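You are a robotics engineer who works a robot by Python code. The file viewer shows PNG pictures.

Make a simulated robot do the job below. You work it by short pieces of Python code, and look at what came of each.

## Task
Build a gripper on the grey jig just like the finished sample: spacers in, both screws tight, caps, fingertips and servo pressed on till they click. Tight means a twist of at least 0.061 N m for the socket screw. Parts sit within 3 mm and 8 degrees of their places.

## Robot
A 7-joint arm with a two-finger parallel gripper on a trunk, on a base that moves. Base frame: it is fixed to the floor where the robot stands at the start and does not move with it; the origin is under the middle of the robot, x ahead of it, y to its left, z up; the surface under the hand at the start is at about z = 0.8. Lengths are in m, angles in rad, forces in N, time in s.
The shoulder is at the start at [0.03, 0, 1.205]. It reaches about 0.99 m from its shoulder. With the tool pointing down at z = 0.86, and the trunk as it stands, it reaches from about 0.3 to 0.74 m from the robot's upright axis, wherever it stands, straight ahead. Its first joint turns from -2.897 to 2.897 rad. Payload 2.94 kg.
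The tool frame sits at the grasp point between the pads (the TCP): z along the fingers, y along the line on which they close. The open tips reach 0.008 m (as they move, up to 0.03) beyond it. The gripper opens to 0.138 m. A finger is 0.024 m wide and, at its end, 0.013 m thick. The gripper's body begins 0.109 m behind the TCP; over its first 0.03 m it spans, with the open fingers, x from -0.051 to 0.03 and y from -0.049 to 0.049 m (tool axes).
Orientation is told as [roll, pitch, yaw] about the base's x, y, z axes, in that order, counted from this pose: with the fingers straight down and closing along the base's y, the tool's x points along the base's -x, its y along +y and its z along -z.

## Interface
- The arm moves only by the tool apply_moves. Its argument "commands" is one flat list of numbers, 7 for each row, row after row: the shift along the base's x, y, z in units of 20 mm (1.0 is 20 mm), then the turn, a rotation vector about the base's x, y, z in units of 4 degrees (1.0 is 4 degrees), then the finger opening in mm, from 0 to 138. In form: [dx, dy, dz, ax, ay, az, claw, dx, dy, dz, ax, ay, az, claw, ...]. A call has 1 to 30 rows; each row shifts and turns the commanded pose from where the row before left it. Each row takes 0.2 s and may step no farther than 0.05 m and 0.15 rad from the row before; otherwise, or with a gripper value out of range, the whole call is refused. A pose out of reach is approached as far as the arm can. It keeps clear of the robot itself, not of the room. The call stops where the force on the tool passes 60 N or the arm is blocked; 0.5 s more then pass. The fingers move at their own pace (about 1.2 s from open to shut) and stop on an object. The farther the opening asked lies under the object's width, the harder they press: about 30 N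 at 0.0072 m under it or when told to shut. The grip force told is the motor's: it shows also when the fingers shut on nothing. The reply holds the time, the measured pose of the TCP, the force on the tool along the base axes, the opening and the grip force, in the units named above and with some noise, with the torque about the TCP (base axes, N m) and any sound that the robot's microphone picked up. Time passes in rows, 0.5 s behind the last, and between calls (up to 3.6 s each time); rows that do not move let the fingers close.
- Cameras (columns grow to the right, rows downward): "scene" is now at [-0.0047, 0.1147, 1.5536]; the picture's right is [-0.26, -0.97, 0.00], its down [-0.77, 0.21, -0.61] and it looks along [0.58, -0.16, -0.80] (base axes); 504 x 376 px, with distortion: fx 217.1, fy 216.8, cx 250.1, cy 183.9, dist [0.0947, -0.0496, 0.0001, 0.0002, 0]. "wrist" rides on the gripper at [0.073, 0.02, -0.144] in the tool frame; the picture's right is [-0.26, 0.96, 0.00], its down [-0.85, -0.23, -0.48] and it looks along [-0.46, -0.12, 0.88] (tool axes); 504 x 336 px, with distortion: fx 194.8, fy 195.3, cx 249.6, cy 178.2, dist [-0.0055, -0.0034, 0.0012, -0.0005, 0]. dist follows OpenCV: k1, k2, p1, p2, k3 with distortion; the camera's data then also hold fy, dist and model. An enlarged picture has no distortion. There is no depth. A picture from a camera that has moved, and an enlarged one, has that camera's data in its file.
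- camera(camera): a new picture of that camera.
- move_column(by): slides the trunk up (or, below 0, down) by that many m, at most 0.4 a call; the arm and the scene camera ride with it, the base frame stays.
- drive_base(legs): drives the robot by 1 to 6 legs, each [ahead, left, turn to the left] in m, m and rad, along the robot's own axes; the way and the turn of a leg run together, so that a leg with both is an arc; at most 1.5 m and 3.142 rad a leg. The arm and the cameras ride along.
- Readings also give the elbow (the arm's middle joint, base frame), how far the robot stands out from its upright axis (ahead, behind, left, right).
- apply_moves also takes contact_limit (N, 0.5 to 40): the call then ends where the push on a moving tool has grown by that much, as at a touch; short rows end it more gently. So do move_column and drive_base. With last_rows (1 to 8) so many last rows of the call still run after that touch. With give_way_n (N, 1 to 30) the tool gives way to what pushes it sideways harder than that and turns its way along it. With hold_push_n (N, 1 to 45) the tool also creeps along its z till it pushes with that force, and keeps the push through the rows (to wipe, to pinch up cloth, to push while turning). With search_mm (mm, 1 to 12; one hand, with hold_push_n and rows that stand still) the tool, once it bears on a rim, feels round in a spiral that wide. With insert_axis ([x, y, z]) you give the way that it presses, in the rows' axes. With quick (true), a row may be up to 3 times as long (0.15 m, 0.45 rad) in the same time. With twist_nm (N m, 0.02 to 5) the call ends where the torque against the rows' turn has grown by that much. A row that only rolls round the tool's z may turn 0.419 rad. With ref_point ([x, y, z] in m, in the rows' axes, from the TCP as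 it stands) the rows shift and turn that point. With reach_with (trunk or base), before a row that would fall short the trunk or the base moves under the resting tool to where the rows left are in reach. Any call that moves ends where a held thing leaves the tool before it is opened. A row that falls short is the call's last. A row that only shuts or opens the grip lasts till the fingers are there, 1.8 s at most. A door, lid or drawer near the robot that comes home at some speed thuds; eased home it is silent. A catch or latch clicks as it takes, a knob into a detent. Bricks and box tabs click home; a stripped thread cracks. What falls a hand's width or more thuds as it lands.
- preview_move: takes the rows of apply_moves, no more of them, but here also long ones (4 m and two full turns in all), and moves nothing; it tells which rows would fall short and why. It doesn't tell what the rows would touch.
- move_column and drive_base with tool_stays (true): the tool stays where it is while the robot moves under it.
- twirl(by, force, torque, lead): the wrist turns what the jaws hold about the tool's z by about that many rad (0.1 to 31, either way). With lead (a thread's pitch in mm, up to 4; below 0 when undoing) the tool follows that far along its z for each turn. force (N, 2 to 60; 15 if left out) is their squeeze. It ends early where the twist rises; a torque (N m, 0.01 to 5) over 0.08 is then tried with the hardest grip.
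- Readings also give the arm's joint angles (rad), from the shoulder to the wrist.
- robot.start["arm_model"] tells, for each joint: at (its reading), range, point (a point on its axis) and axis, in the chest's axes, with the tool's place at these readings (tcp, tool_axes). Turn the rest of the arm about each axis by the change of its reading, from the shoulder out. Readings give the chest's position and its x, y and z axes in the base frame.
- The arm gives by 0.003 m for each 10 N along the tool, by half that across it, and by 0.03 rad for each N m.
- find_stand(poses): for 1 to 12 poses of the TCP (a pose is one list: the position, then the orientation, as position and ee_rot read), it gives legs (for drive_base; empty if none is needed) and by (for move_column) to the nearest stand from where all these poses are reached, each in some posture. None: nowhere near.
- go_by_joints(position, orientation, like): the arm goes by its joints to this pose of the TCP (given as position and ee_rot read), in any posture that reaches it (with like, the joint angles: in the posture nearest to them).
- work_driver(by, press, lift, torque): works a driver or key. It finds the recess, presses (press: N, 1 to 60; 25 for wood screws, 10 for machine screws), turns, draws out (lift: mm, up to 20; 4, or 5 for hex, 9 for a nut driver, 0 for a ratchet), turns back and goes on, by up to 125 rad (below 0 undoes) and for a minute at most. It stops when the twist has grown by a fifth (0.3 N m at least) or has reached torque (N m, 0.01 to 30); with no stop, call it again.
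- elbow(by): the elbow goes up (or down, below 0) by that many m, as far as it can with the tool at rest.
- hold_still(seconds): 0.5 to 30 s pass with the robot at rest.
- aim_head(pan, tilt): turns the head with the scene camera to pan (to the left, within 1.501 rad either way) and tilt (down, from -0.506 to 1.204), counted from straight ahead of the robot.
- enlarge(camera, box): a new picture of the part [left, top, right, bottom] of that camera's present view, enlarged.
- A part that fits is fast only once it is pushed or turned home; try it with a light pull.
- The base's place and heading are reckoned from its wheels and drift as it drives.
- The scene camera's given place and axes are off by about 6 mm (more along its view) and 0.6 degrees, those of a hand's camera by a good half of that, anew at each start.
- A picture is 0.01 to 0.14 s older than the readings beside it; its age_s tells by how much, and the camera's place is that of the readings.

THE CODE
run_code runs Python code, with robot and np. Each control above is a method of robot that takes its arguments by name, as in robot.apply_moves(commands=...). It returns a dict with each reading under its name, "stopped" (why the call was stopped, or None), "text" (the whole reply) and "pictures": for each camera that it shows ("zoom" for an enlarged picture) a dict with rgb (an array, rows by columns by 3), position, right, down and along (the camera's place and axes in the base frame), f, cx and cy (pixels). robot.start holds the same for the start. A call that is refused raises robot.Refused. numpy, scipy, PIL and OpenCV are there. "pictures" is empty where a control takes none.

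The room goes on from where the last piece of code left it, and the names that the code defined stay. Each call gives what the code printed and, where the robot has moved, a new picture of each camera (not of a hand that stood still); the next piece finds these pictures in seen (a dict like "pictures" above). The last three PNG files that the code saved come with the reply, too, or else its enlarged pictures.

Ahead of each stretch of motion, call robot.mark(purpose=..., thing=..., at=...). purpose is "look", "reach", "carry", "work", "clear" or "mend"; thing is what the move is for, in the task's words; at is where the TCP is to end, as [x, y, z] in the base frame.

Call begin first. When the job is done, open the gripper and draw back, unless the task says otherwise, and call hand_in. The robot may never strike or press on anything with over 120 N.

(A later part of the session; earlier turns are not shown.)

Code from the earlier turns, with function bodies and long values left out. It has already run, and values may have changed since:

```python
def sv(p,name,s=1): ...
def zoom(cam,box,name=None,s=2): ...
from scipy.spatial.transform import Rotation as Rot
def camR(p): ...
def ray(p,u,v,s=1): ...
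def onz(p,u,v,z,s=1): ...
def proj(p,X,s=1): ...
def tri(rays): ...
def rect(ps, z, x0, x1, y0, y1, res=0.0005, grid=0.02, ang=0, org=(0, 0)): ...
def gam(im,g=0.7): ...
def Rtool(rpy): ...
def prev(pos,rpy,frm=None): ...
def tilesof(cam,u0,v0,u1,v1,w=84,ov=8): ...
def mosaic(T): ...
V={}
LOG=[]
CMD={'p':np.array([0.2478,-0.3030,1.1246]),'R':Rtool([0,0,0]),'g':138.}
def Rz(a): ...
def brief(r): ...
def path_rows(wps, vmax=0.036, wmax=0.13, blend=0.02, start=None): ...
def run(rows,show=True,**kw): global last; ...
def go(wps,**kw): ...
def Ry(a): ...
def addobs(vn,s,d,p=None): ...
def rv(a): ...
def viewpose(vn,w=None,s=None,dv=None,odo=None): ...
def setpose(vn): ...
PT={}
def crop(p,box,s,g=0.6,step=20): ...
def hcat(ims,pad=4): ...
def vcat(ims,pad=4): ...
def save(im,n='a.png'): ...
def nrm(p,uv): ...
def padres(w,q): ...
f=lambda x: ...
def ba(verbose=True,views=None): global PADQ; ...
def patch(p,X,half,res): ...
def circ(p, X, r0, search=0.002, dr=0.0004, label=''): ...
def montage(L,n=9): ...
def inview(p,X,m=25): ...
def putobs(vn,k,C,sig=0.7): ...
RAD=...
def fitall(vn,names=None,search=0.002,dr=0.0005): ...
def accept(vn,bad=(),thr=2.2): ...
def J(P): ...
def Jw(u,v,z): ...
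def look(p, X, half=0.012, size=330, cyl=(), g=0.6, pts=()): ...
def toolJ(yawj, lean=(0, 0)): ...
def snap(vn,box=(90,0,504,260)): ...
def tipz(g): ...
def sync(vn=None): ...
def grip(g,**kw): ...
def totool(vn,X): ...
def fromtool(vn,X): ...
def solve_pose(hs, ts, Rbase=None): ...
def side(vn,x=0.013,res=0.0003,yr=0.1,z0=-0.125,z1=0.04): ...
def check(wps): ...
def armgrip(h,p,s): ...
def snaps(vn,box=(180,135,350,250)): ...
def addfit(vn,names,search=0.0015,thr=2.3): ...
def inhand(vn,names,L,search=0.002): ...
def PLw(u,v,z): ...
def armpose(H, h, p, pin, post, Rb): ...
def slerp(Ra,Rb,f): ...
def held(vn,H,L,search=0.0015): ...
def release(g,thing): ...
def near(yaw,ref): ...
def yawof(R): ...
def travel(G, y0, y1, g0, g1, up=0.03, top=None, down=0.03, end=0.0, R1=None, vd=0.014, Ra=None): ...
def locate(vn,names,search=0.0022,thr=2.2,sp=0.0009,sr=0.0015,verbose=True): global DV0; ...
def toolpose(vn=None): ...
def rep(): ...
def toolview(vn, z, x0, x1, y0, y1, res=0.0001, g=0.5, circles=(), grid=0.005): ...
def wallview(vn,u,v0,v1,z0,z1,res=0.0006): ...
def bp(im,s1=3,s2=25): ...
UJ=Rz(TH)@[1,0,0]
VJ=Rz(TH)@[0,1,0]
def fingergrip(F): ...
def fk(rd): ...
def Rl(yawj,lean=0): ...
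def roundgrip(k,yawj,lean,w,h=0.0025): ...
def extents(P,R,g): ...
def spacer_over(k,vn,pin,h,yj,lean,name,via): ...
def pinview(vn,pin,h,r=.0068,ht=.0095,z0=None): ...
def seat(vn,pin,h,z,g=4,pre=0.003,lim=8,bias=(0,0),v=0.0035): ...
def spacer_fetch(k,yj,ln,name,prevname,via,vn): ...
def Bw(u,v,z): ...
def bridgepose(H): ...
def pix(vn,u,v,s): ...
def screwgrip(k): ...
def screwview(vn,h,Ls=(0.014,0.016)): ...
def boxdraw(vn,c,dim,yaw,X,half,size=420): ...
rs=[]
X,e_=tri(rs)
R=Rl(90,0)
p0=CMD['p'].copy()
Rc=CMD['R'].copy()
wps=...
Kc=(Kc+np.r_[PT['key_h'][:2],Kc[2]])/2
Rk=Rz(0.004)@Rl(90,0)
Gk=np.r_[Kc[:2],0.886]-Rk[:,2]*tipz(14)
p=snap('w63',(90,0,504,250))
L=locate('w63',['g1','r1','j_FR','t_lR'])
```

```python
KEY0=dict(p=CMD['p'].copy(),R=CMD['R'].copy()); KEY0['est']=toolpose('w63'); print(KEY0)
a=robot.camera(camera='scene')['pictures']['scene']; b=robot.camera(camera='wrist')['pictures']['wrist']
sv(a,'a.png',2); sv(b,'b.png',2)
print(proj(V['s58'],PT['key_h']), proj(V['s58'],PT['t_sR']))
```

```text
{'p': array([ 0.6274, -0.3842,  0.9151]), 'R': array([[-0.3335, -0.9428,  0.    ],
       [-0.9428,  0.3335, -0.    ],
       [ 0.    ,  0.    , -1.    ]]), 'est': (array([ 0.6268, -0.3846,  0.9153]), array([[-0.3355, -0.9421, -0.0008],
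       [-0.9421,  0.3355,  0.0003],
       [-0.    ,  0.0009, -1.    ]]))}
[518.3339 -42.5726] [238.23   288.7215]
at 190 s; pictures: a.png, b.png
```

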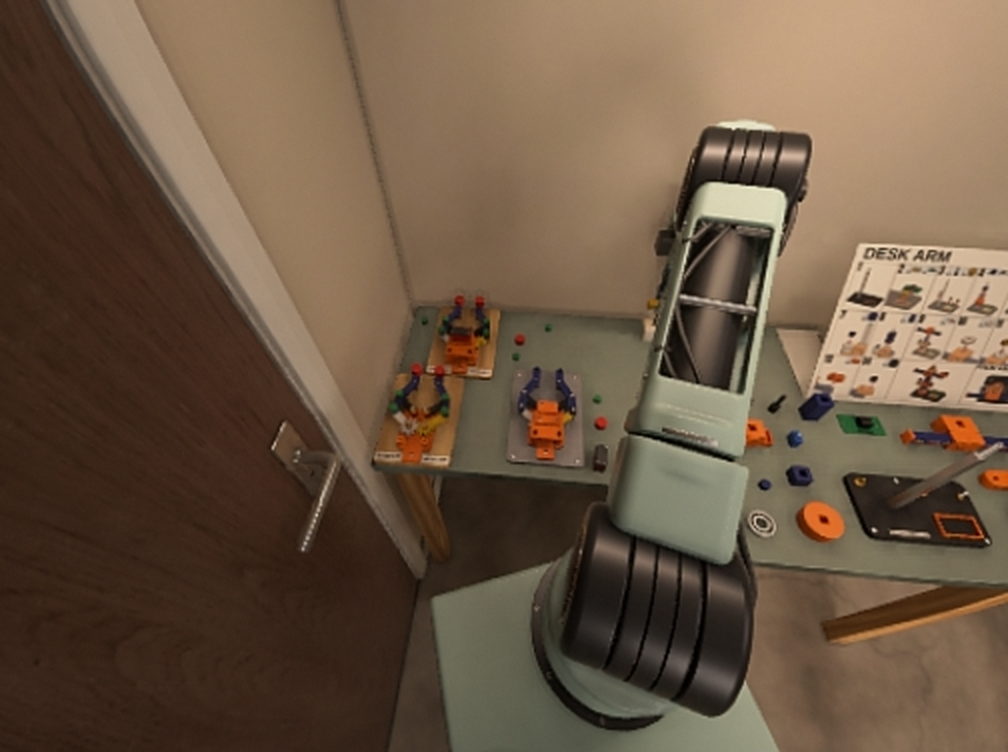

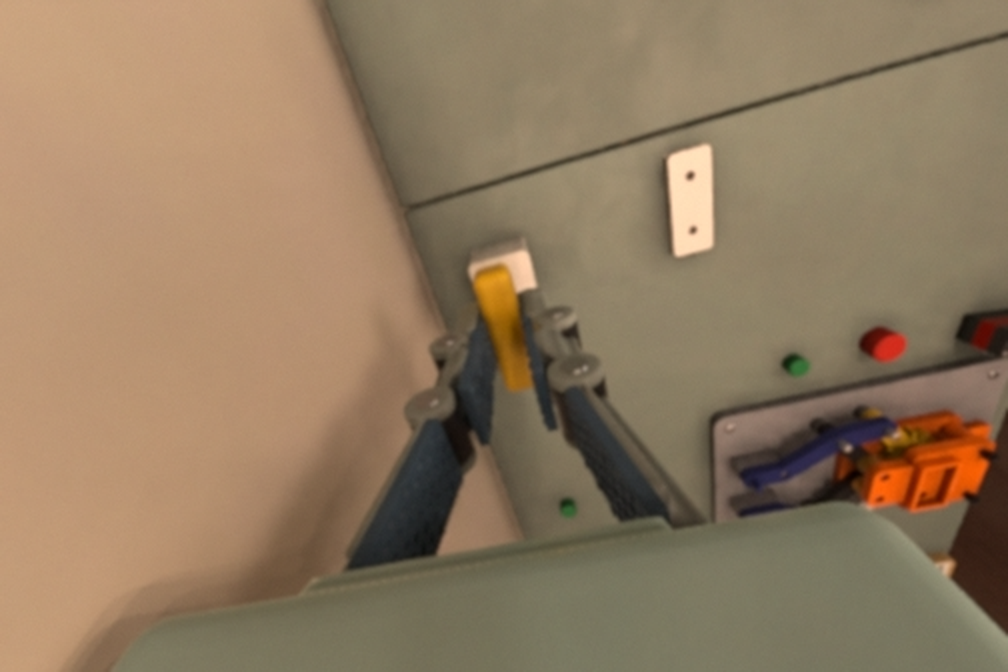

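```python
Rk=Rl(90,0); tipT=np.array([-0.0007,0.0,0.113])
H=np.r_[PT['t_sR'][:2],0.851+0.016]-Rk@tipT
p0=CMD['p'].copy()
W=[(p0+[0,0,0.048],Rk,0,0.014),(p0+[0,0,0.075]+0.06*(H-p0)*[1,1,0],Rk,0,0.026),(p0*[1,1,0]+0.5*(H-p0)*[1,1,0]+[0,0,1.003],Rk,0),(p0*[1,1,0]+0.93*(H-p0)*[1,1,0]+[0,0,0.995],Rk,0),(H,Rk,0,0.014)]
check(W)
robot.mark(purpose='carry',thing='hex key',at=list(H))
r=go(W); rep(); print(r['text'])
snap('w64'); L=locate('w64',['t_lR','t_lL','p_h1','j_NL','j_NR','j_FR','j_FL','g1','r1','a_y','a_R','j_pFR'])
save(montage(L),'a.png'); save(gam(V['w64']['rgb'],0.7),'b.png')
```

```text
18 rows: every row is in reach
t: 194.5 | position: [0.411, -0.084, 0.9794] | ee_rot: [-0.001, 0.0, 1.22] | force: [0.4, -0.2, -0.3] | wrist_torque: [0.01, 0.02, 0.0] | gripper_width: 0.0159 | grasp_force: 29.6 | joints allow a turn about the tool's z of: [5.585, -2.618]
  cmd [ 0.4105 -0.0855  0.98  ]  meas-cmd mm [ 0.4993  1.5304 -0.6   ]  rot err mrad [-0.3405 -0.9403 -6.7963]
  est [ 0.4099 -0.0853  0.9785] J [ 22.  -22.5 978.5] est-cmd [-0.58  0.2  -1.48] [-2.4  1.5 -5.4] chest [0.0653, 0.0015, 1.205] base [0.0646, 0.0015, -0.002]
t: 194.5
position: [0.411, -0.084, 0.9794]
ee_rot: [-0.001, 0.0, 1.22]
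force: [0.4, -0.2, -0.3]
wrist_torque: [0.01, 0.02, 0.0]
gripper_width: 0.0159
grasp_force: 29.6
joint angles: [0.213, 0.276, -0.052, 2.37, 0.024, 0.497, -1.506]
elbow: [0.2228, -0.0282, 1.5408]
joints allow a turn about the tool's z of: [5.585, -2.618]
trunk travel left (down, up): [-0.425, 0.029]
robot x, y, heading: [0.0646, 0.0015, -0.002]
stands out: [0.401, 0.283, 0.283, 0.283]
chest position: [0.0653, 0.0015, 1.205]
chest axes: [[1.0, -0.0005, 0.0], [0.0005, 1.0, 0.0001], [0.0, -0.0001, 1.0]]
head pan, tilt: [-0.264, 0.92]
w64 dv [-0.3  -0.12  0.88 -0.86 -0.18  2.84] {'t_lR': [0.52, 0.39], 't_lL': [0.4, 0.28], 'p_h1': [-0.03, -0.18], 'j_NR': [-0.45, 0.13], 'j_FR': [0.47, -0.13], 'g1': [0.04, -0.65], 'r1': [-0.15, -0.27], 'a_y': [-0.37, -0.35], 'a_R': [-0.33, 0.12]}
at 194 s; pictures: scene, wrist, a.png
```

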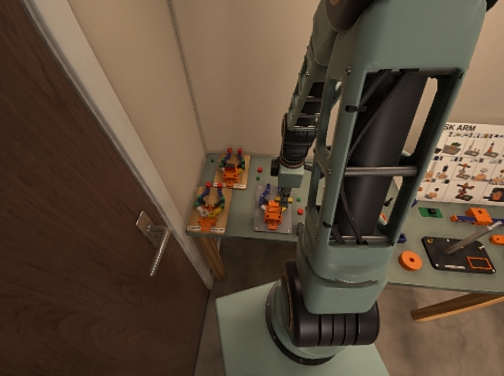

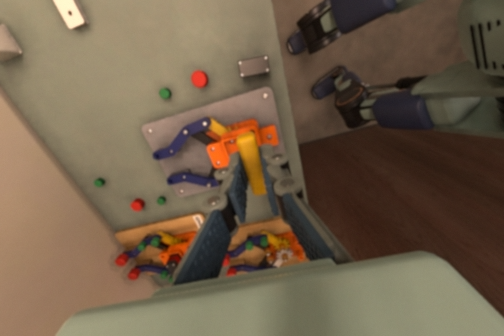

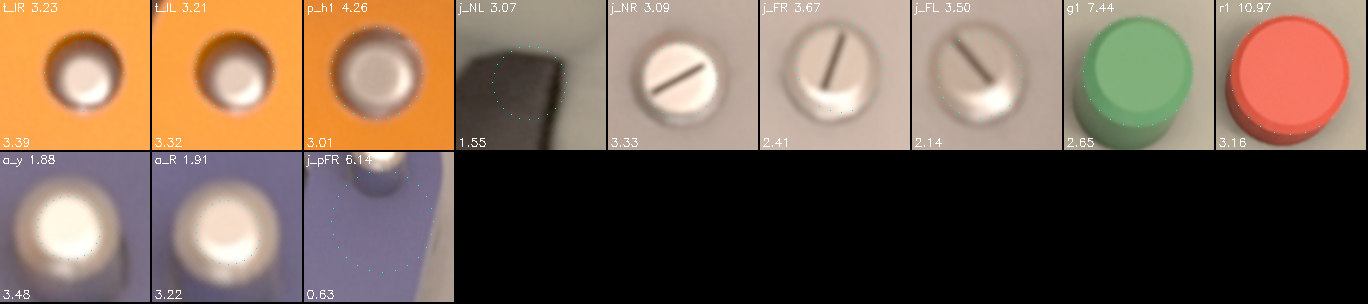

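```python
snaps('s64',(240,160,324,235))
ps=V['s64']; print(ps['rgb'].shape)
X=fromtool('w64',tipT)
im1=look(ps,X+[0,0,0.02],0.07,800,g=0.6,pts=[X,fromtool('w64',[0,0,0.016]),np.r_[PT['t_sR'][:2],0.851],np.r_[PT['t_sL'][:2],0.851]])
im2=look(V['w64'],X,0.04,800,g=0.6,pts=[X,np.r_[PT['t_sR'][:2],0.851],np.r_[PT['t_sL'][:2],0.851]])
save(im1,'a.png'); save(im2,'b.png')
```

```text
(451, 506, 3)
at 194 s; pictures: a.png, b.png
```

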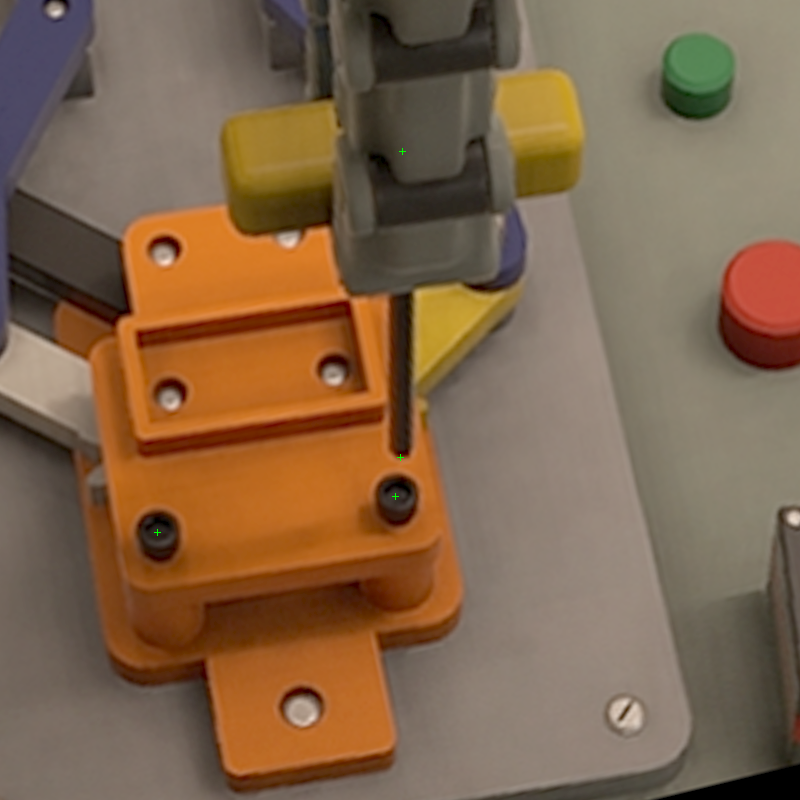

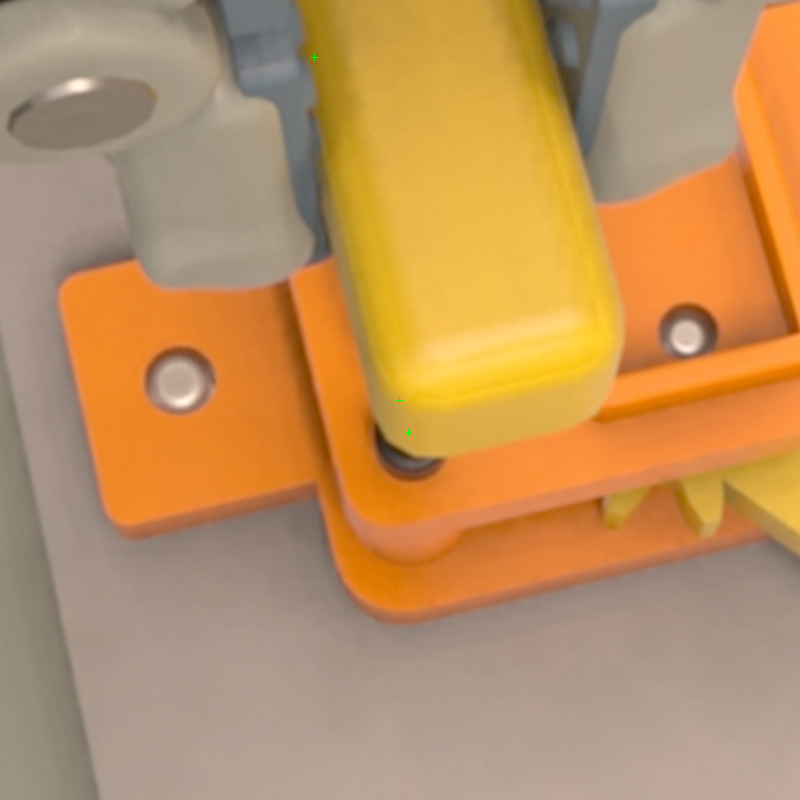

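```python
T=[zoom('scene',[262,196,304,227]) for i in range(4)]
p=dict(T[0]); p['rgb']=np.mean([t['rgb'].astype(float) for t in T],0).astype(np.uint8); V['s64z']=p; p['rd']=LOG[-1]; setpose('s64z')
L=[];off=[]
for k in ['p_h1','t_gL','t_gR','t_lL','j_NR']:
    C,r_,s,vis=circ(V['s64'],PT[k],RAD[k]/1000,0.002,0.0003,k); L.append(vis); print(k,((J(C)-J(PT[k]))*1000).round(2),s)
hR=np.r_[PT['t_sR'][:2],0.851]; hL=np.r_[PT['t_sL'][:2],0.851]
X=fromtool('w64',[-0.0007,0,0.110])
im1=look(V['s64'],(X+hR)/2,0.015,750,g=0.45,pts=[X],cyl=[(*X[:2],X[2],X[2]+0.01,0.00173),(*hR[:2],0.847,0.851,0.0035)])
im2=look(V['s64'],hL,0.015,750,g=0.45,cyl=[(*hL[:2],0.847,0.851,0.0035)])
save(hcat([im1,im2],2),'a.png'); save(montage(L),'b.png')
```

```text
p_h1 [ 1.38 -0.2   0.  ] 3.49975272981861
t_gL [ 0.38 -0.51  0.  ] 3.3587716555950435
t_gR [ 0.56 -0.26  0.  ] 2.995273325448263
t_lL [ 0.32 -0.53  0.  ] 3.550000197288138
j_NR [ 0.18 -0.17  0.  ] 3.3214920915354487
at 194 s; pictures: a.png, b.png
```

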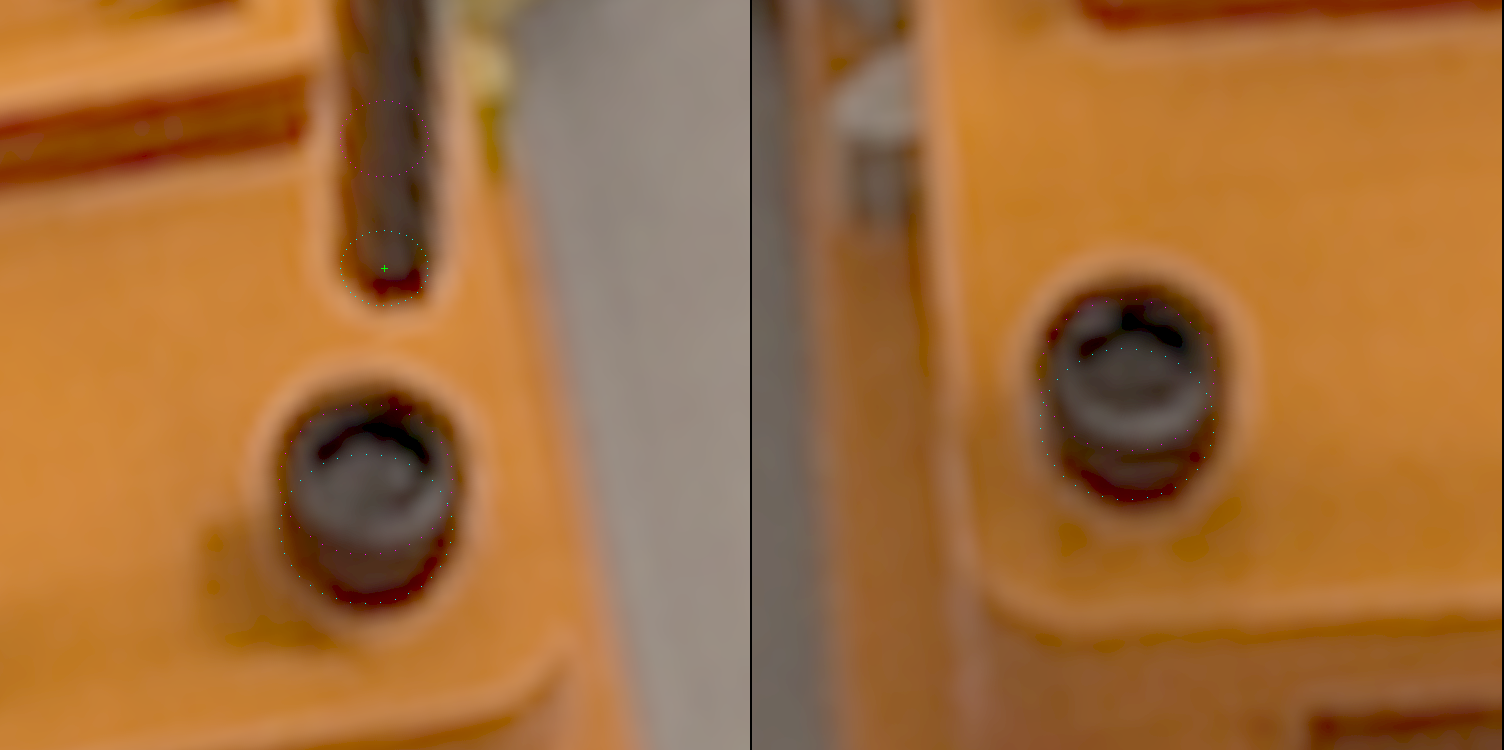

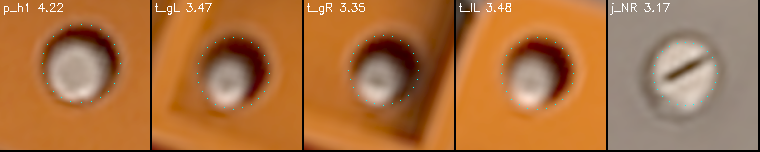

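```python
tipT=np.array([-0.0006,0.0,0.110])
sync('w64')
H=np.r_[PT['t_sR'][:2],0.8565]-Rk@tipT
print((H-CMD['p'])*1000)
robot.mark(purpose='work',thing='right socket screw',at=list(H-[0,0,0.010]))
r=go([(H,Rk,0,0.007)]); rep()
pf,Rf=toolpose(); tp=pf+Rf@tipT; print('tip',J(tp)*1000)
if np.linalg.norm(tp[:2]-PT['t_sR'][:2])<0.0016:
    r=robot.work_driver(by=60,press=10,lift=5,torque=0.09); LOG.append({k:v for k,v in r.items() if k!='pictures'}); print(r['text']); sync(); rep()
```

```text
[  1.0441  -0.0989 -12.8968]
t: 195.7 | position: [0.4111, -0.0852, 0.9684] | ee_rot: [-0.001, 0.0, 1.22] | force: [0.2, -0.3, 0.2] | wrist_torque: [0.0, 0.02, 0.03] | gripper_width: 0.0159 | grasp_force: 29.2 | joints allow a turn about the tool's z of: [5.585, -2.618]
  cmd [ 0.4105 -0.0854  0.9665]  meas-cmd mm [0.5656 0.2363 1.9   ]  rot err mrad [-0.3405 -0.9403 -6.7963]
  est [ 0.4102 -0.0855  0.9663] J [ 22.3 -22.5 966.3] est-cmd [-0.37 -0.02 -0.21] [-2.6  0.5 -5. ] chest [0.0652, 0.0016, 1.205] base [0.0646, 0.0015, -0.002]
tip [ 22.3593 -22.2204 856.2858]
t: 269.7
position: [0.4112, -0.0844, 0.9644]
ee_rot: [0.003, 0.001, 2.424]
force: [0.1, 1.1, -0.2]
wrist_torque: [-0.01, 0.03, -0.01]
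gripper_width: 0.0159
grasp_force: 29.4
joint angles: [-0.686, 0.579, -1.075, 2.37, 0.876, 0.672, 2.793]
elbow: [0.2778, 0.1111, 1.4979]
trunk travel left (down, up): [-0.426, 0.028]
robot x, y, heading: [0.0645, 0.0015, -0.002]
stands out: [0.409, 0.283, 0.283, 0.283]
chest position: [0.0652, 0.0016, 1.2049]
chest axes: [[1.0, -0.0005, 0.0001], [0.0005, 1.0, 0.0], [-0.0001, 0.0, 1.0]]
head pan, tilt: [-0.264, 0.92]
turned: 5.061
  est [ 0.4115 -0.0847  0.9654] J [ 23.3 -21.3 965.4] est-cmd [0. 0. 0.] [-0.  0.  0.] chest [0.0652, 0.0016, 1.2049] base [0.0645, 0.0015, -0.002]
at 270 s; pictures: scene, wrist
```

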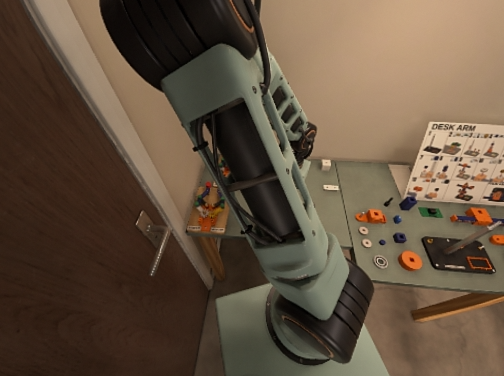

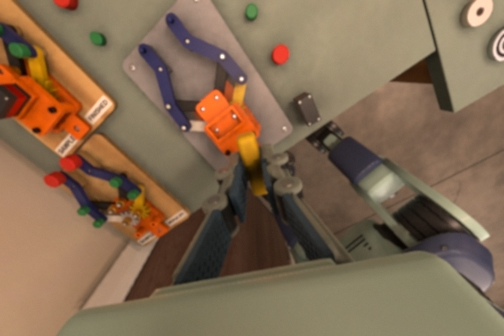

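```python
print({k:v for k,v in r.items() if k not in('pictures','text')})
snap('w65'); L=locate('w65',['t_lR','t_lL','t_gL','t_gR','p_h1','j_NL','j_NR','j_FR','j_FL','a_y','a_R','a_w','a_L'])
X=fromtool('w65',tipT); print(J(X)*1000)
im2=look(V['w65'],X,0.045,800,g=0.6,pts=[X],cyl=[(*hR[:2],0.847,0.851,0.0035),(*hL[:2],0.847,0.851,0.0035)])
save(montage(L),'a.png'); save(im2,'b.png')
```

```text
{'stopped': None, 't': 269.7, 'position': [0.4112, -0.0844, 0.9644], 'ee_rot': [0.003, 0.001, 2.424], 'force': [0.1, 1.1, -0.2], 'wrist_torque': [-0.01, 0.03, -0.01], 'gripper_width': 0.0159, 'grasp_force': 29.4, 'joint angles': [-0.686, 0.579, -1.075, 2.37, 0.876, 0.672, 2.793], 'elbow': [0.2778, 0.1111, 1.4979], 'trunk travel left (down, up)': [-0.426, 0.028], 'robot x, y, heading': [0.0645, 0.0015, -0.002], 'stands out': [0.409, 0.283, 0.283, 0.283], 'chest position': [0.0652, 0.0016, 1.2049], 'chest axes': [[1.0, -0.0005, 0.0001], [0.0005, 1.0, 0.0], [-0.0001, 0.0, 1.0]], 'head pan, tilt': [-0.264, 0.92], 'turned': 5.061}
w65 dv [-0.44 -0.1   0.75 -1.02 -0.66  1.04] {'t_lR': [-0.01, 0.84], 't_lL': [0.15, 0.87], 't_gL': [0.2, 0.64], 't_gR': [0.06, 0.54], 'j_NR': [-0.14, -0.41], 'j_FL': [0.02, -0.47], 'a_y': [-0.23, -0.87], 'a_R': [-0.28, -0.33], 'a_w': [0.35, -0.38], 'a_L': [-0.18, -0.32]}
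[ 22.4453 -21.6952 856.1207]
at 270 s; pictures: a.png, b.png
```

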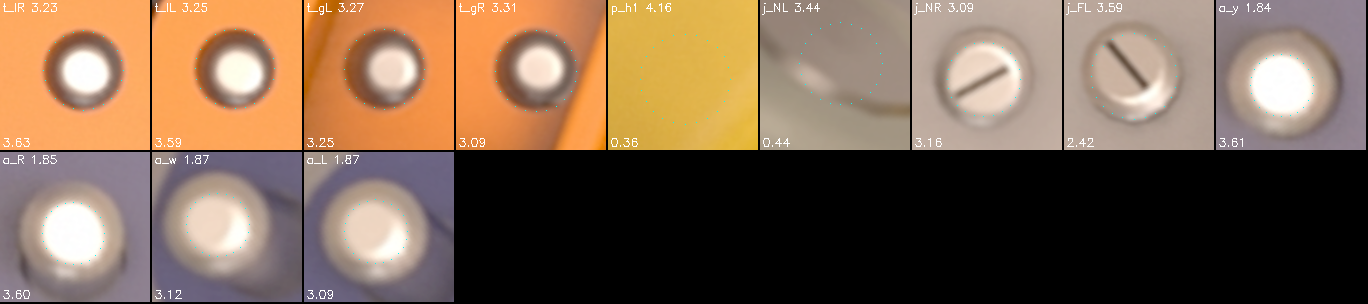

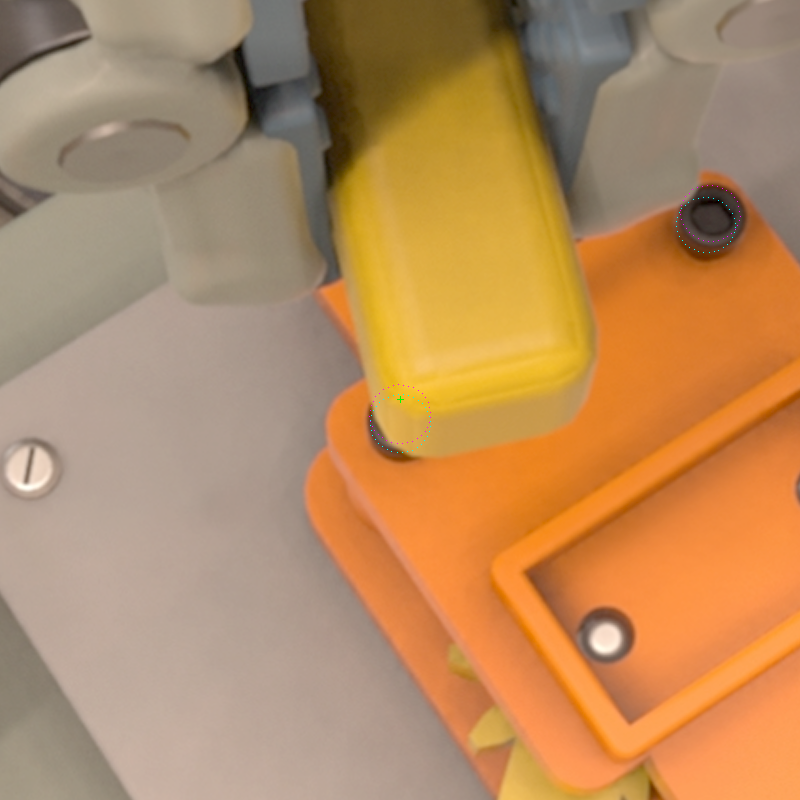

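```python
def roll_rows(ang,g=0,wmax=0.40):
    # eased rows that only roll; ang>0 counter-clockwise from above
    n=int(np.ceil(abs(ang)/wmax+1)); w=np.ones(n); w[0]=w[-1]=0.5; w*=ang/w.sum()
    ax=-CMD['R'][:,2]
    return [[0,0,0,*(ax*a/np.radians(4)),g] for a in w]
print(Rot.from_matrix(CMD['R']@Ry(2.424).T).as_rotvec()*1000)
rows=roll_rows(np.radians(300))
print(robot.preview_move(commands=[float(x) for row in rows for x in row])['text'])
robot.mark(purpose='work',thing='right socket screw',at=list(CMD['p']))
r=run(rows); rep(); print(r['joint angles'],r['elbow'])
snap('w66'); L=locate('w66',['t_lR','t_lL','p_h1','j_NR','j_FR','j_FL','a_y','a_R'])
X=fromtool('w66',tipT); print('tip',J(X)*1000)
snaps('s66',(240,160,324,235))
im1=look(V['s66'],(X+hR)/2,0.015,750,g=0.45,pts=[X],cyl=[(*X[:2],X[2],X[2]+0.01,0.00173),(*hR[:2],0.847,0.851,0.0035)])
im2=look(V['s66'],hL,0.015,750,g=0.45,cyl=[(*hL[:2],0.847,0.851,0.0035)])
save(hcat([im1,im2],2),'a.png')
```

```text
[-3.0903  1.7823  0.2104]
every row is in reach
t: 273.1 | position: [0.4112, -0.0849, 0.9641] | ee_rot: [0.001, 0.0, 1.376] | force: [-0.2, -0.1, -1.4] | wrist_torque: [0.02, 0.0, 0.0] | gripper_width: 0.0159 | grasp_force: 29.7 | joints allow a turn about the tool's z of: [5.76, -2.443]
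  cmd [ 0.4115 -0.0847  0.9654]  meas-cmd mm [-0.3014 -0.2192 -1.2671]  rot err mrad [ 3.2826 -0.8024 -1.0145]
  est [ 0.4109 -0.0852  0.9661] J [ 22.9 -22.1 966.1] est-cmd [-0.61 -0.56  0.71] [ 3.1 -2.1 -1.2] chest [0.0647, 0.0004, 1.2065] base [0.0646, 0.0015, -0.002]
[0.49, 0.326, 0.248, 2.372, -0.178, 0.459, -1.471] [0.2258, -0.0615, 1.5365]
w66 dv [-0.16 -0.07 -0.12 -0.66 -0.49  3.22] {'t_lR': [0.5, 0.62], 't_lL': [0.51, 0.49], 'p_h1': [-0.13, -0.51], 'j_NR': [-0.52, 0.27], 'j_FR': [0.71, 0.23], 'j_FL': [-0.43, -0.37], 'a_y': [-0.48, -0.33], 'a_R': [-0.13, -0.1]}
tip [ 23.0114 -21.452  855.9617]
at 273 s; pictures: scene, wrist, a.png
```

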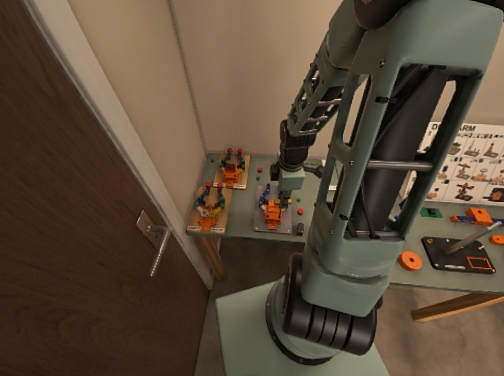

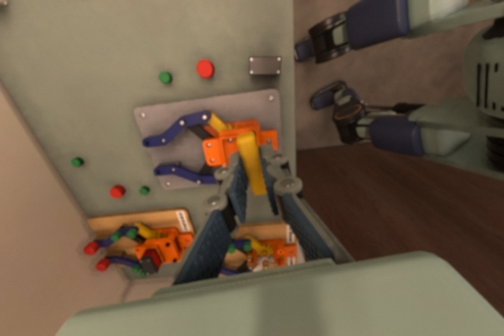

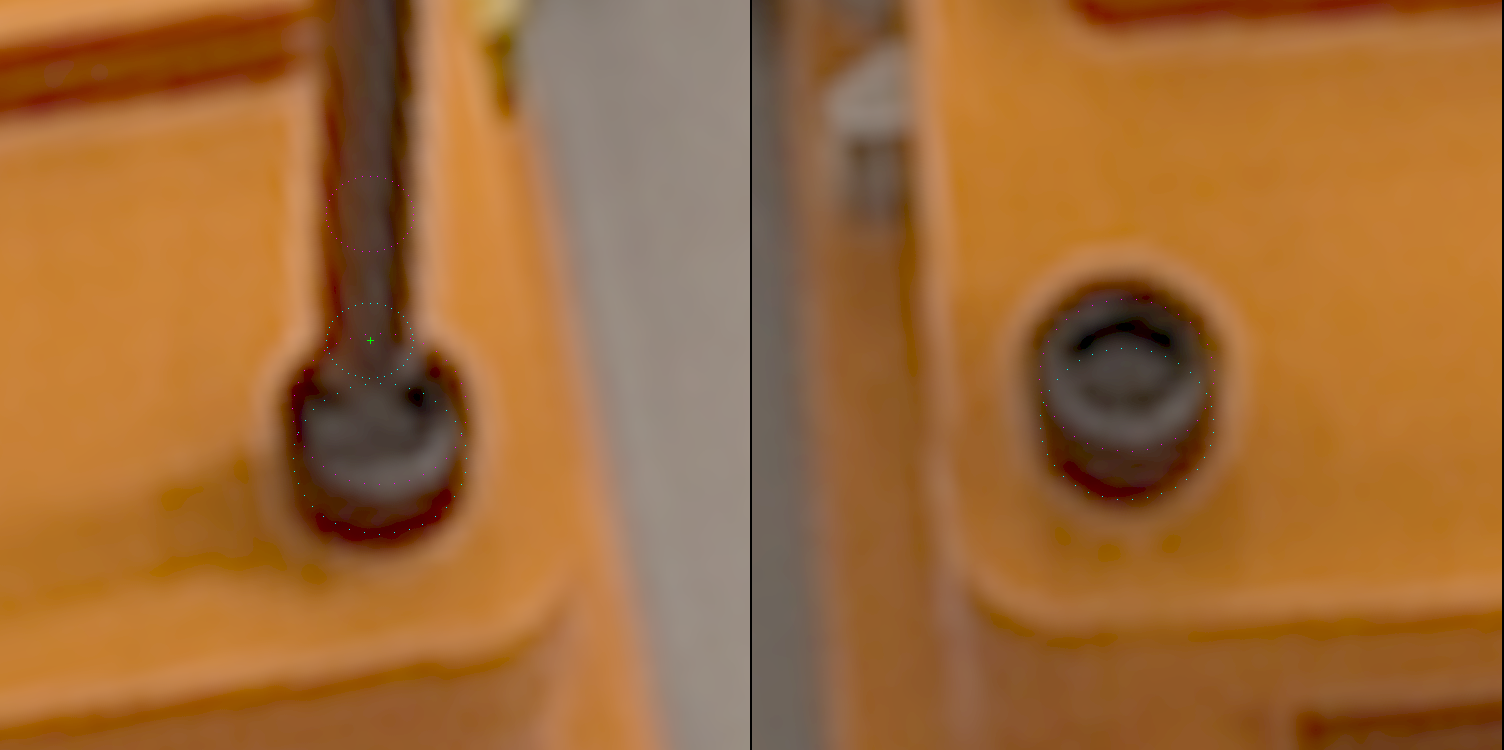

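```python
def tipnow(vn=None):
    pf,Rf=toolpose(vn); return pf+Rf@tipT
d=(-0.0003*UJ-0.00045*VJ)
rows=[[*(d/0.02),0,0,0,0]]+[[0,0,0,0,0,0,0]]*5
r=run(rows,hold_push_n=6); print(r['text']); print('tip',J(tipnow())*1000)
```

```text
t: 274.4 | position: [0.4117, -0.0855, 0.9599] | ee_rot: [-0.001, -0.001, 1.374] | force: [-0.6, 0.4, 6.9] | mean force: [-0.47, 0.12, 1.57] | wrist_torque: [0.05, 0.04, 0.01] | gripper_width: 0.0159 | grasp_force: 29.6 | joints allow a turn about the tool's z of: [5.76, -2.443]
  cmd [ 0.4117 -0.0855  0.9599]  meas-cmd mm [0. 0. 0.]  rot err mrad [ 3.8747 -2.9617 -3.0122]
t: 274.4
position: [0.4117, -0.0855, 0.9599]
ee_rot: [-0.001, -0.001, 1.374]
force: [-0.6, 0.4, 6.9]
mean force: [-0.47, 0.12, 1.57]
wrist_torque: [0.05, 0.04, 0.01]
gripper_width: 0.0159
grasp_force: 29.6
joint angles: [0.482, 0.346, 0.239, 2.374, -0.188, 0.438, -1.459]
elbow: [0.2316, -0.0629, 1.5323]
joints allow a turn about the tool's z of: [5.76, -2.443]
trunk travel left (down, up): [-0.426, 0.028]
robot x, y, heading: [0.0645, 0.0015, -0.002]
stands out: [0.4, 0.283, 0.283, 0.283]
chest position: [0.0642, 0.0006, 1.2066]
chest axes: [[1.0, -0.0005, 0.0005], [0.0005, 1.0, -0.0001], [-0.0005, 0.0001, 1.0]]
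head pan, tilt: [-0.264, 0.92]
tip [ 22.5765 -21.3186 849.1969]
at 274 s; pictures: scene, wrist
```

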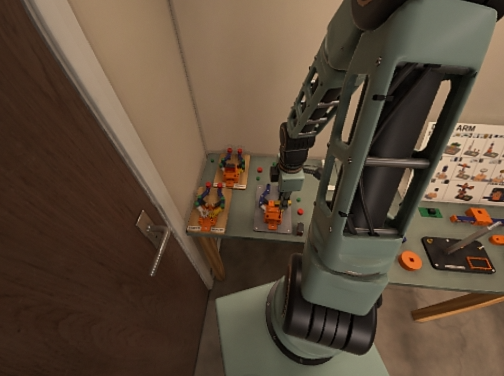

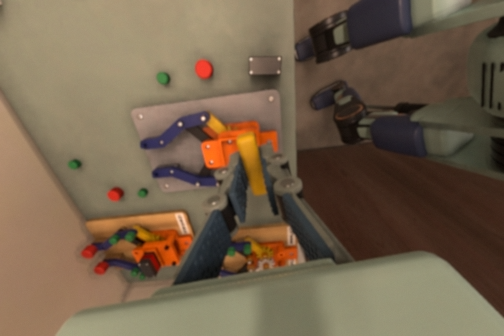

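```python
snap('w67'); L=locate('w67',['t_lR','t_lL','p_h1','j_NR','j_FR','j_FL','a_y','a_R'])
X=fromtool('w67',tipT); print('tip',J(X)*1000)
snaps('s67',(240,160,324,235))
def scr(vn,X,zt=0.851):
    a=look(V[vn],hR,0.015,750,g=0.45,pts=[X],cyl=[(*X[:2],X[2],X[2]+0.01,0.00173),(*hR[:2],zt-.004,zt,0.0035)])
    b=look(V[vn],hL,0.015,750,g=0.45,pts=[X],cyl=[(*hL[:2],zt-.004,zt,0.0035)])
    return hcat([a,b],2)
save(scr('s67',X),'a.png')
```

```text
w67 dv [-0.39 -0.21  0.69 -0.89 -0.69  1.06] {'t_lR': [0.61, 0.43], 't_lL': [0.64, 0.25], 'j_NR': [-0.73, -0.04], 'j_FR': [-0.28, -0.0], 'j_FL': [-0.17, -0.41], 'a_y': [-0.58, -0.37], 'a_R': [-0.12, -0.12]}
tip [ 22.551  -21.5568 849.884 ]
at 274 s; pictures: a.png
```

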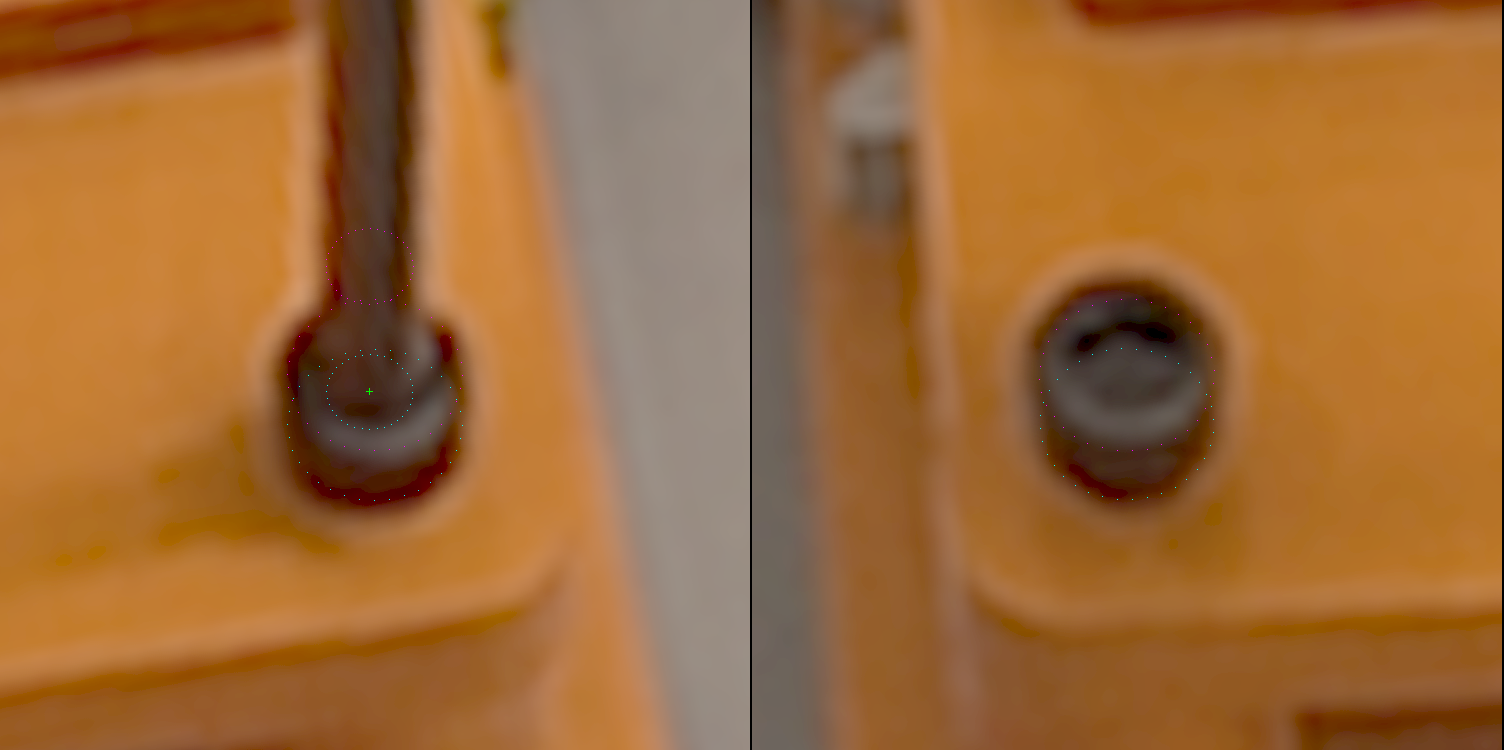

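```python
sync('w67')
rows=roll_rows(-np.radians(240),wmax=0.26); print(len(rows))
r=run(rows,hold_push_n=8,twist_nm=0.05); print(r['text']); print('tip',J(tipnow())*1000)
```

```text
18
t: 278.6 | position: [0.4116, -0.0857, 0.9594] | ee_rot: [-0.001, 0.006, -2.815] | force: [0.2, 0.6, 5.7] | wrist_torque: [0.09, 0.01, -0.03] | gripper_width: 0.0159 | grasp_force: 30.1 | joints allow a turn about the tool's z of: [1.571, -6.283]
  cmd [ 0.4116 -0.0857  0.9594]  meas-cmd mm [0. 0. 0.]  rot err mrad [ 2.6993 -4.8775  0.2155]
t: 278.6
position: [0.4116, -0.0857, 0.9594]
ee_rot: [-0.001, 0.006, -2.815]
force: [0.2, 0.6, 5.7]
wrist_torque: [0.09, 0.01, -0.03]
gripper_width: 0.0159
grasp_force: 30.1
joint angles: [-0.443, 0.456, -0.787, 2.377, 0.674, 0.529, 1.918]
elbow: [0.2691, 0.0561, 1.5186]
joints allow a turn about the tool's z of: [1.571, -6.283]
trunk travel left (down, up): [-0.426, 0.028]
robot x, y, heading: [0.0646, 0.0015, -0.002]
stands out: [0.444, 0.283, 0.283, 0.283]
chest position: [0.0644, 0.0006, 1.2064]
chest axes: [[1.0, -0.0005, 0.0003], [0.0005, 1.0, -0.0002], [-0.0003, 0.0002, 1.0]]
head pan, tilt: [-0.264, 0.92]
tip [ 22.6278 -22.6908 848.4518]
at 279 s; pictures: scene, wrist
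```

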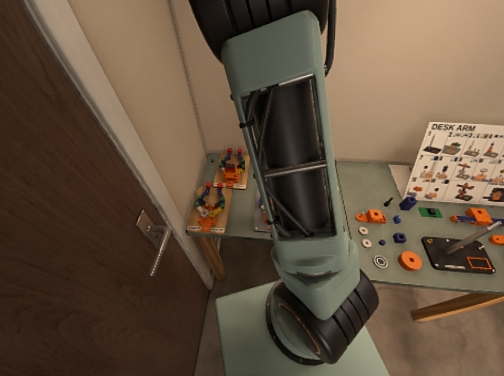

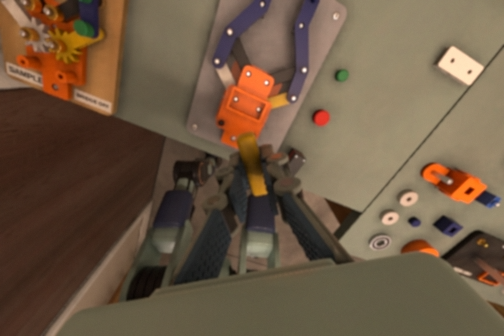

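```python
def back(ang=240,lift=0.0075):
    up=[[0,0,lift*0.5/0.02,0,0,0,0],[0,0,lift*0.5/0.02,0,0,0,0]]
    r=run(up+roll_rows(np.radians(ang)),show=False); sync(); print('back',r['t'],r['stopped'],r['position'],r['ee_rot'],r['force'],'tip',(J(tipnow())*1000).round(2)); return r
r=back()
snaps('s68',(240,160,324,235)); X=tipnow()
save(scr('s68',X),'a.png')
```

```text
back 281.8 None [0.4124, -0.0842, 0.9636] [0.001, 0.003, 1.378] [0.7, 0.0, -0.4] tip [ 23.65 -22.21 855.07]
at 282 s; pictures: scene, wrist, a.png
```

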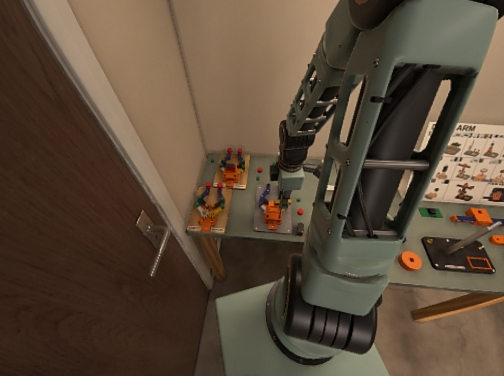

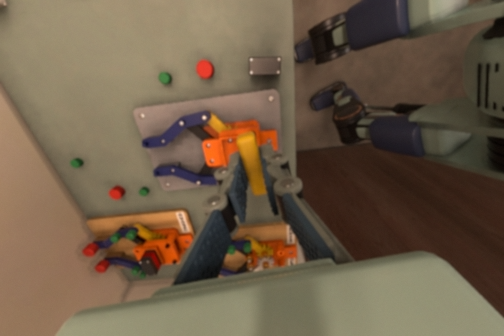

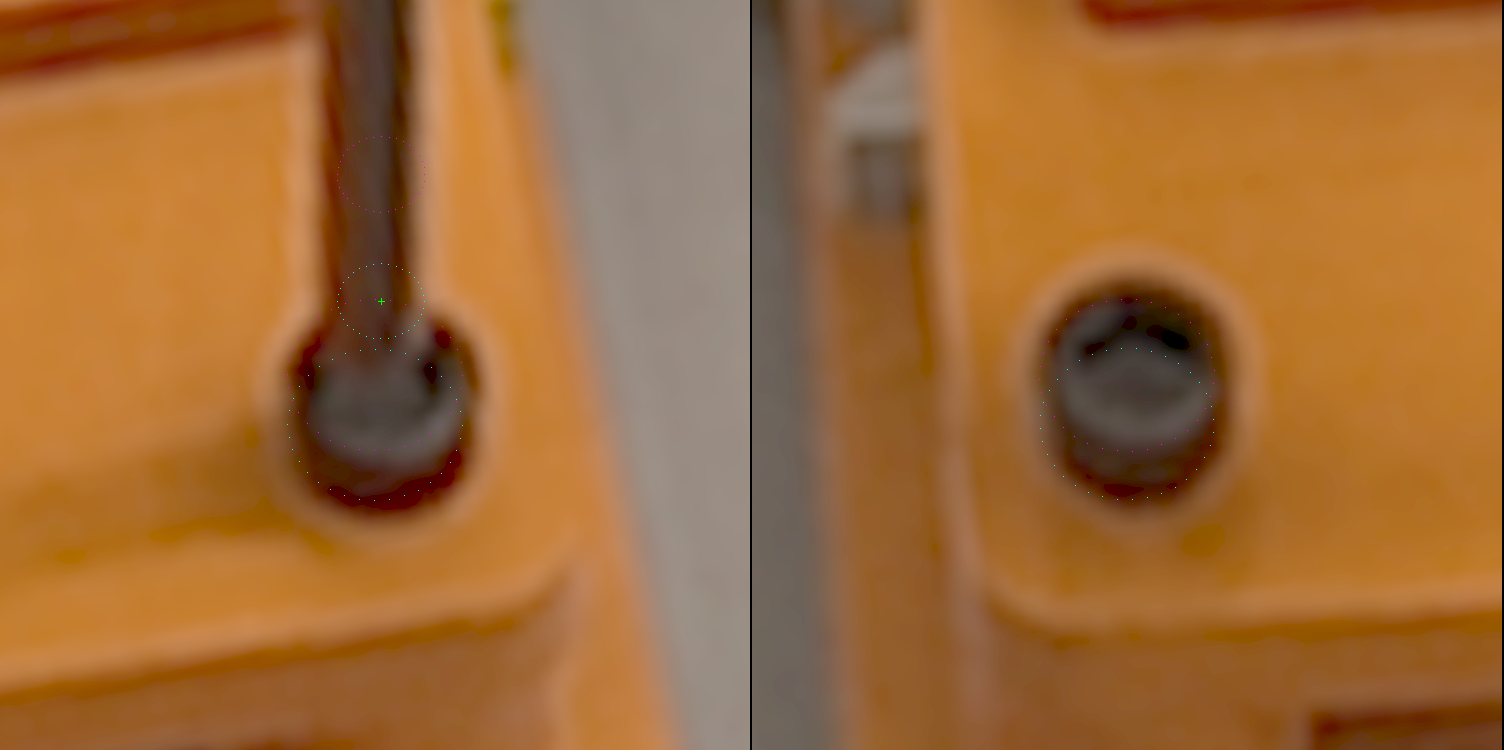

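```python
FE=['t_lR','t_lL','p_h1','j_NR','j_NL','j_FR','j_FL','a_y','a_R','a_w','a_L']
cnt=[68]
def stroke(target,ang=240,w=0.26,tw=0.05,push=8):
    cnt[0]+=1; vn='w%d'%cnt[0]; snap(vn); locate(vn,FE,verbose=False); sync(vn); X=tipnow(vn)
    d=np.r_[target[:2]-X[:2],0]
    Rv=Ry(yawof(CMD['R'])); e=Rot.from_matrix(Rv@CMD['R'].T).as_rotvec()
    if np.linalg.norm(e)<0.004: e=e*0
    d=d-np.cross(e,CMD['R']@tipT)*[1,1,0]
    print(vn,'tip',(J(X)*1000).round(2),'corr',(d*1000).round(2),(e*1000).round(1))
    assert np.linalg.norm(d)<0.003
    CMD['R']=Rot.from_rotvec(e).as_matrix()@CMD['R']; rr=roll_rows(-np.radians(ang),wmax=w); CMD['R']=Rot.from_rotvec(-e).as_matrix()@CMD['R']
    rows=[[*(d/0.02),*(e/np.radians(4)),0]]+[[0,0,0,0,0,0,0]]*3+rr
    y0=LOG[-1]['ee_rot'][2]
    r=run(rows,show=False,hold_push_n=push,twist_nm=tw); sync()
    turned=(y0-r['ee_rot'][2])%(2*np.pi)
    print('stroke',r['t'],r['stopped'],r['position'],'F',r['force'],'T',r['wrist_torque'],'turned deg %.0f'%np.degrees(turned),'tip',(J(tipnow())*1000).round(2),r.get('sound'),[x for x in r['text'].split('\n') if 'heard' in x or 'sound' in x])
    return r,turned
TR=Jw(0.0225,-0.0219,0)
r,tn=stroke(TR)
if not r['stopped']:
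    back(); r,tn=stroke(TR)
print(r['text'])
```

```text
w69 tip [ 22.85 -21.54 854.71] corr [-0.6  -0.72  0.  ] [ 4.6 -1.4  0. ]
stroke 286.7 None [0.4105, -0.0854, 0.9575] F [0.0, 0.9, 8.9] T [0.2, -0.02, -0.01] turned deg 240 tip [ 22.21 -23.23 848.7 ] None []
back 289.9 None [0.412, -0.0864, 0.9637] [0.001, -0.011, 1.378] [0.5, 0.0, -0.5] tip [ 21.37 -21.07 853.44]
w70 tip [ 22.12 -21.34 853.54] corr [0.4 0.3 0. ] [-8.7  2.1  0. ]
stroke 291.1 stopped in row 3: the torque grew by the amount asked; the commanded pose is now the measured one [0.4121, -0.0856, 0.9576] F [0.3, 0.5, 0.9] T [0.03, 0.01, 0.0] turned deg 0 tip [ 21.9  -21.85 847.85] None []
t: 291.1
position: [0.4121, -0.0856, 0.9576]
ee_rot: [0.001, -0.003, 1.377]
force: [0.3, 0.5, 0.9]
wrist_torque: [0.03, 0.01, 0.0]
gripper_width: 0.0159
grasp_force: 29.7
joint angles: [0.45, 0.346, 0.201, 2.374, -0.157, 0.435, -1.496]
elbow: [0.2372, -0.059, 1.5315]
joints allow a turn about the tool's z of: [5.76, -2.443]
trunk travel left (down, up): [-0.426, 0.027]
robot x, y, heading: [0.0646, 0.0015, -0.002]
stands out: [0.399, 0.283, 0.283, 0.283]
chest position: [0.0644, 0.0004, 1.2061]
chest axes: [[1.0, -0.0005, 0.0001], [0.0005, 1.0, 0.0], [-0.0001, 0.0, 1.0]]
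head pan, tilt: [-0.264, 0.92]
stopped in row 3: the torque grew by the amount asked; the commanded pose is now the measured one
at 291 s; pictures: scene, wrist, 2372_zoom.png, 2373_zoom.png, 2374_zoom.png
```

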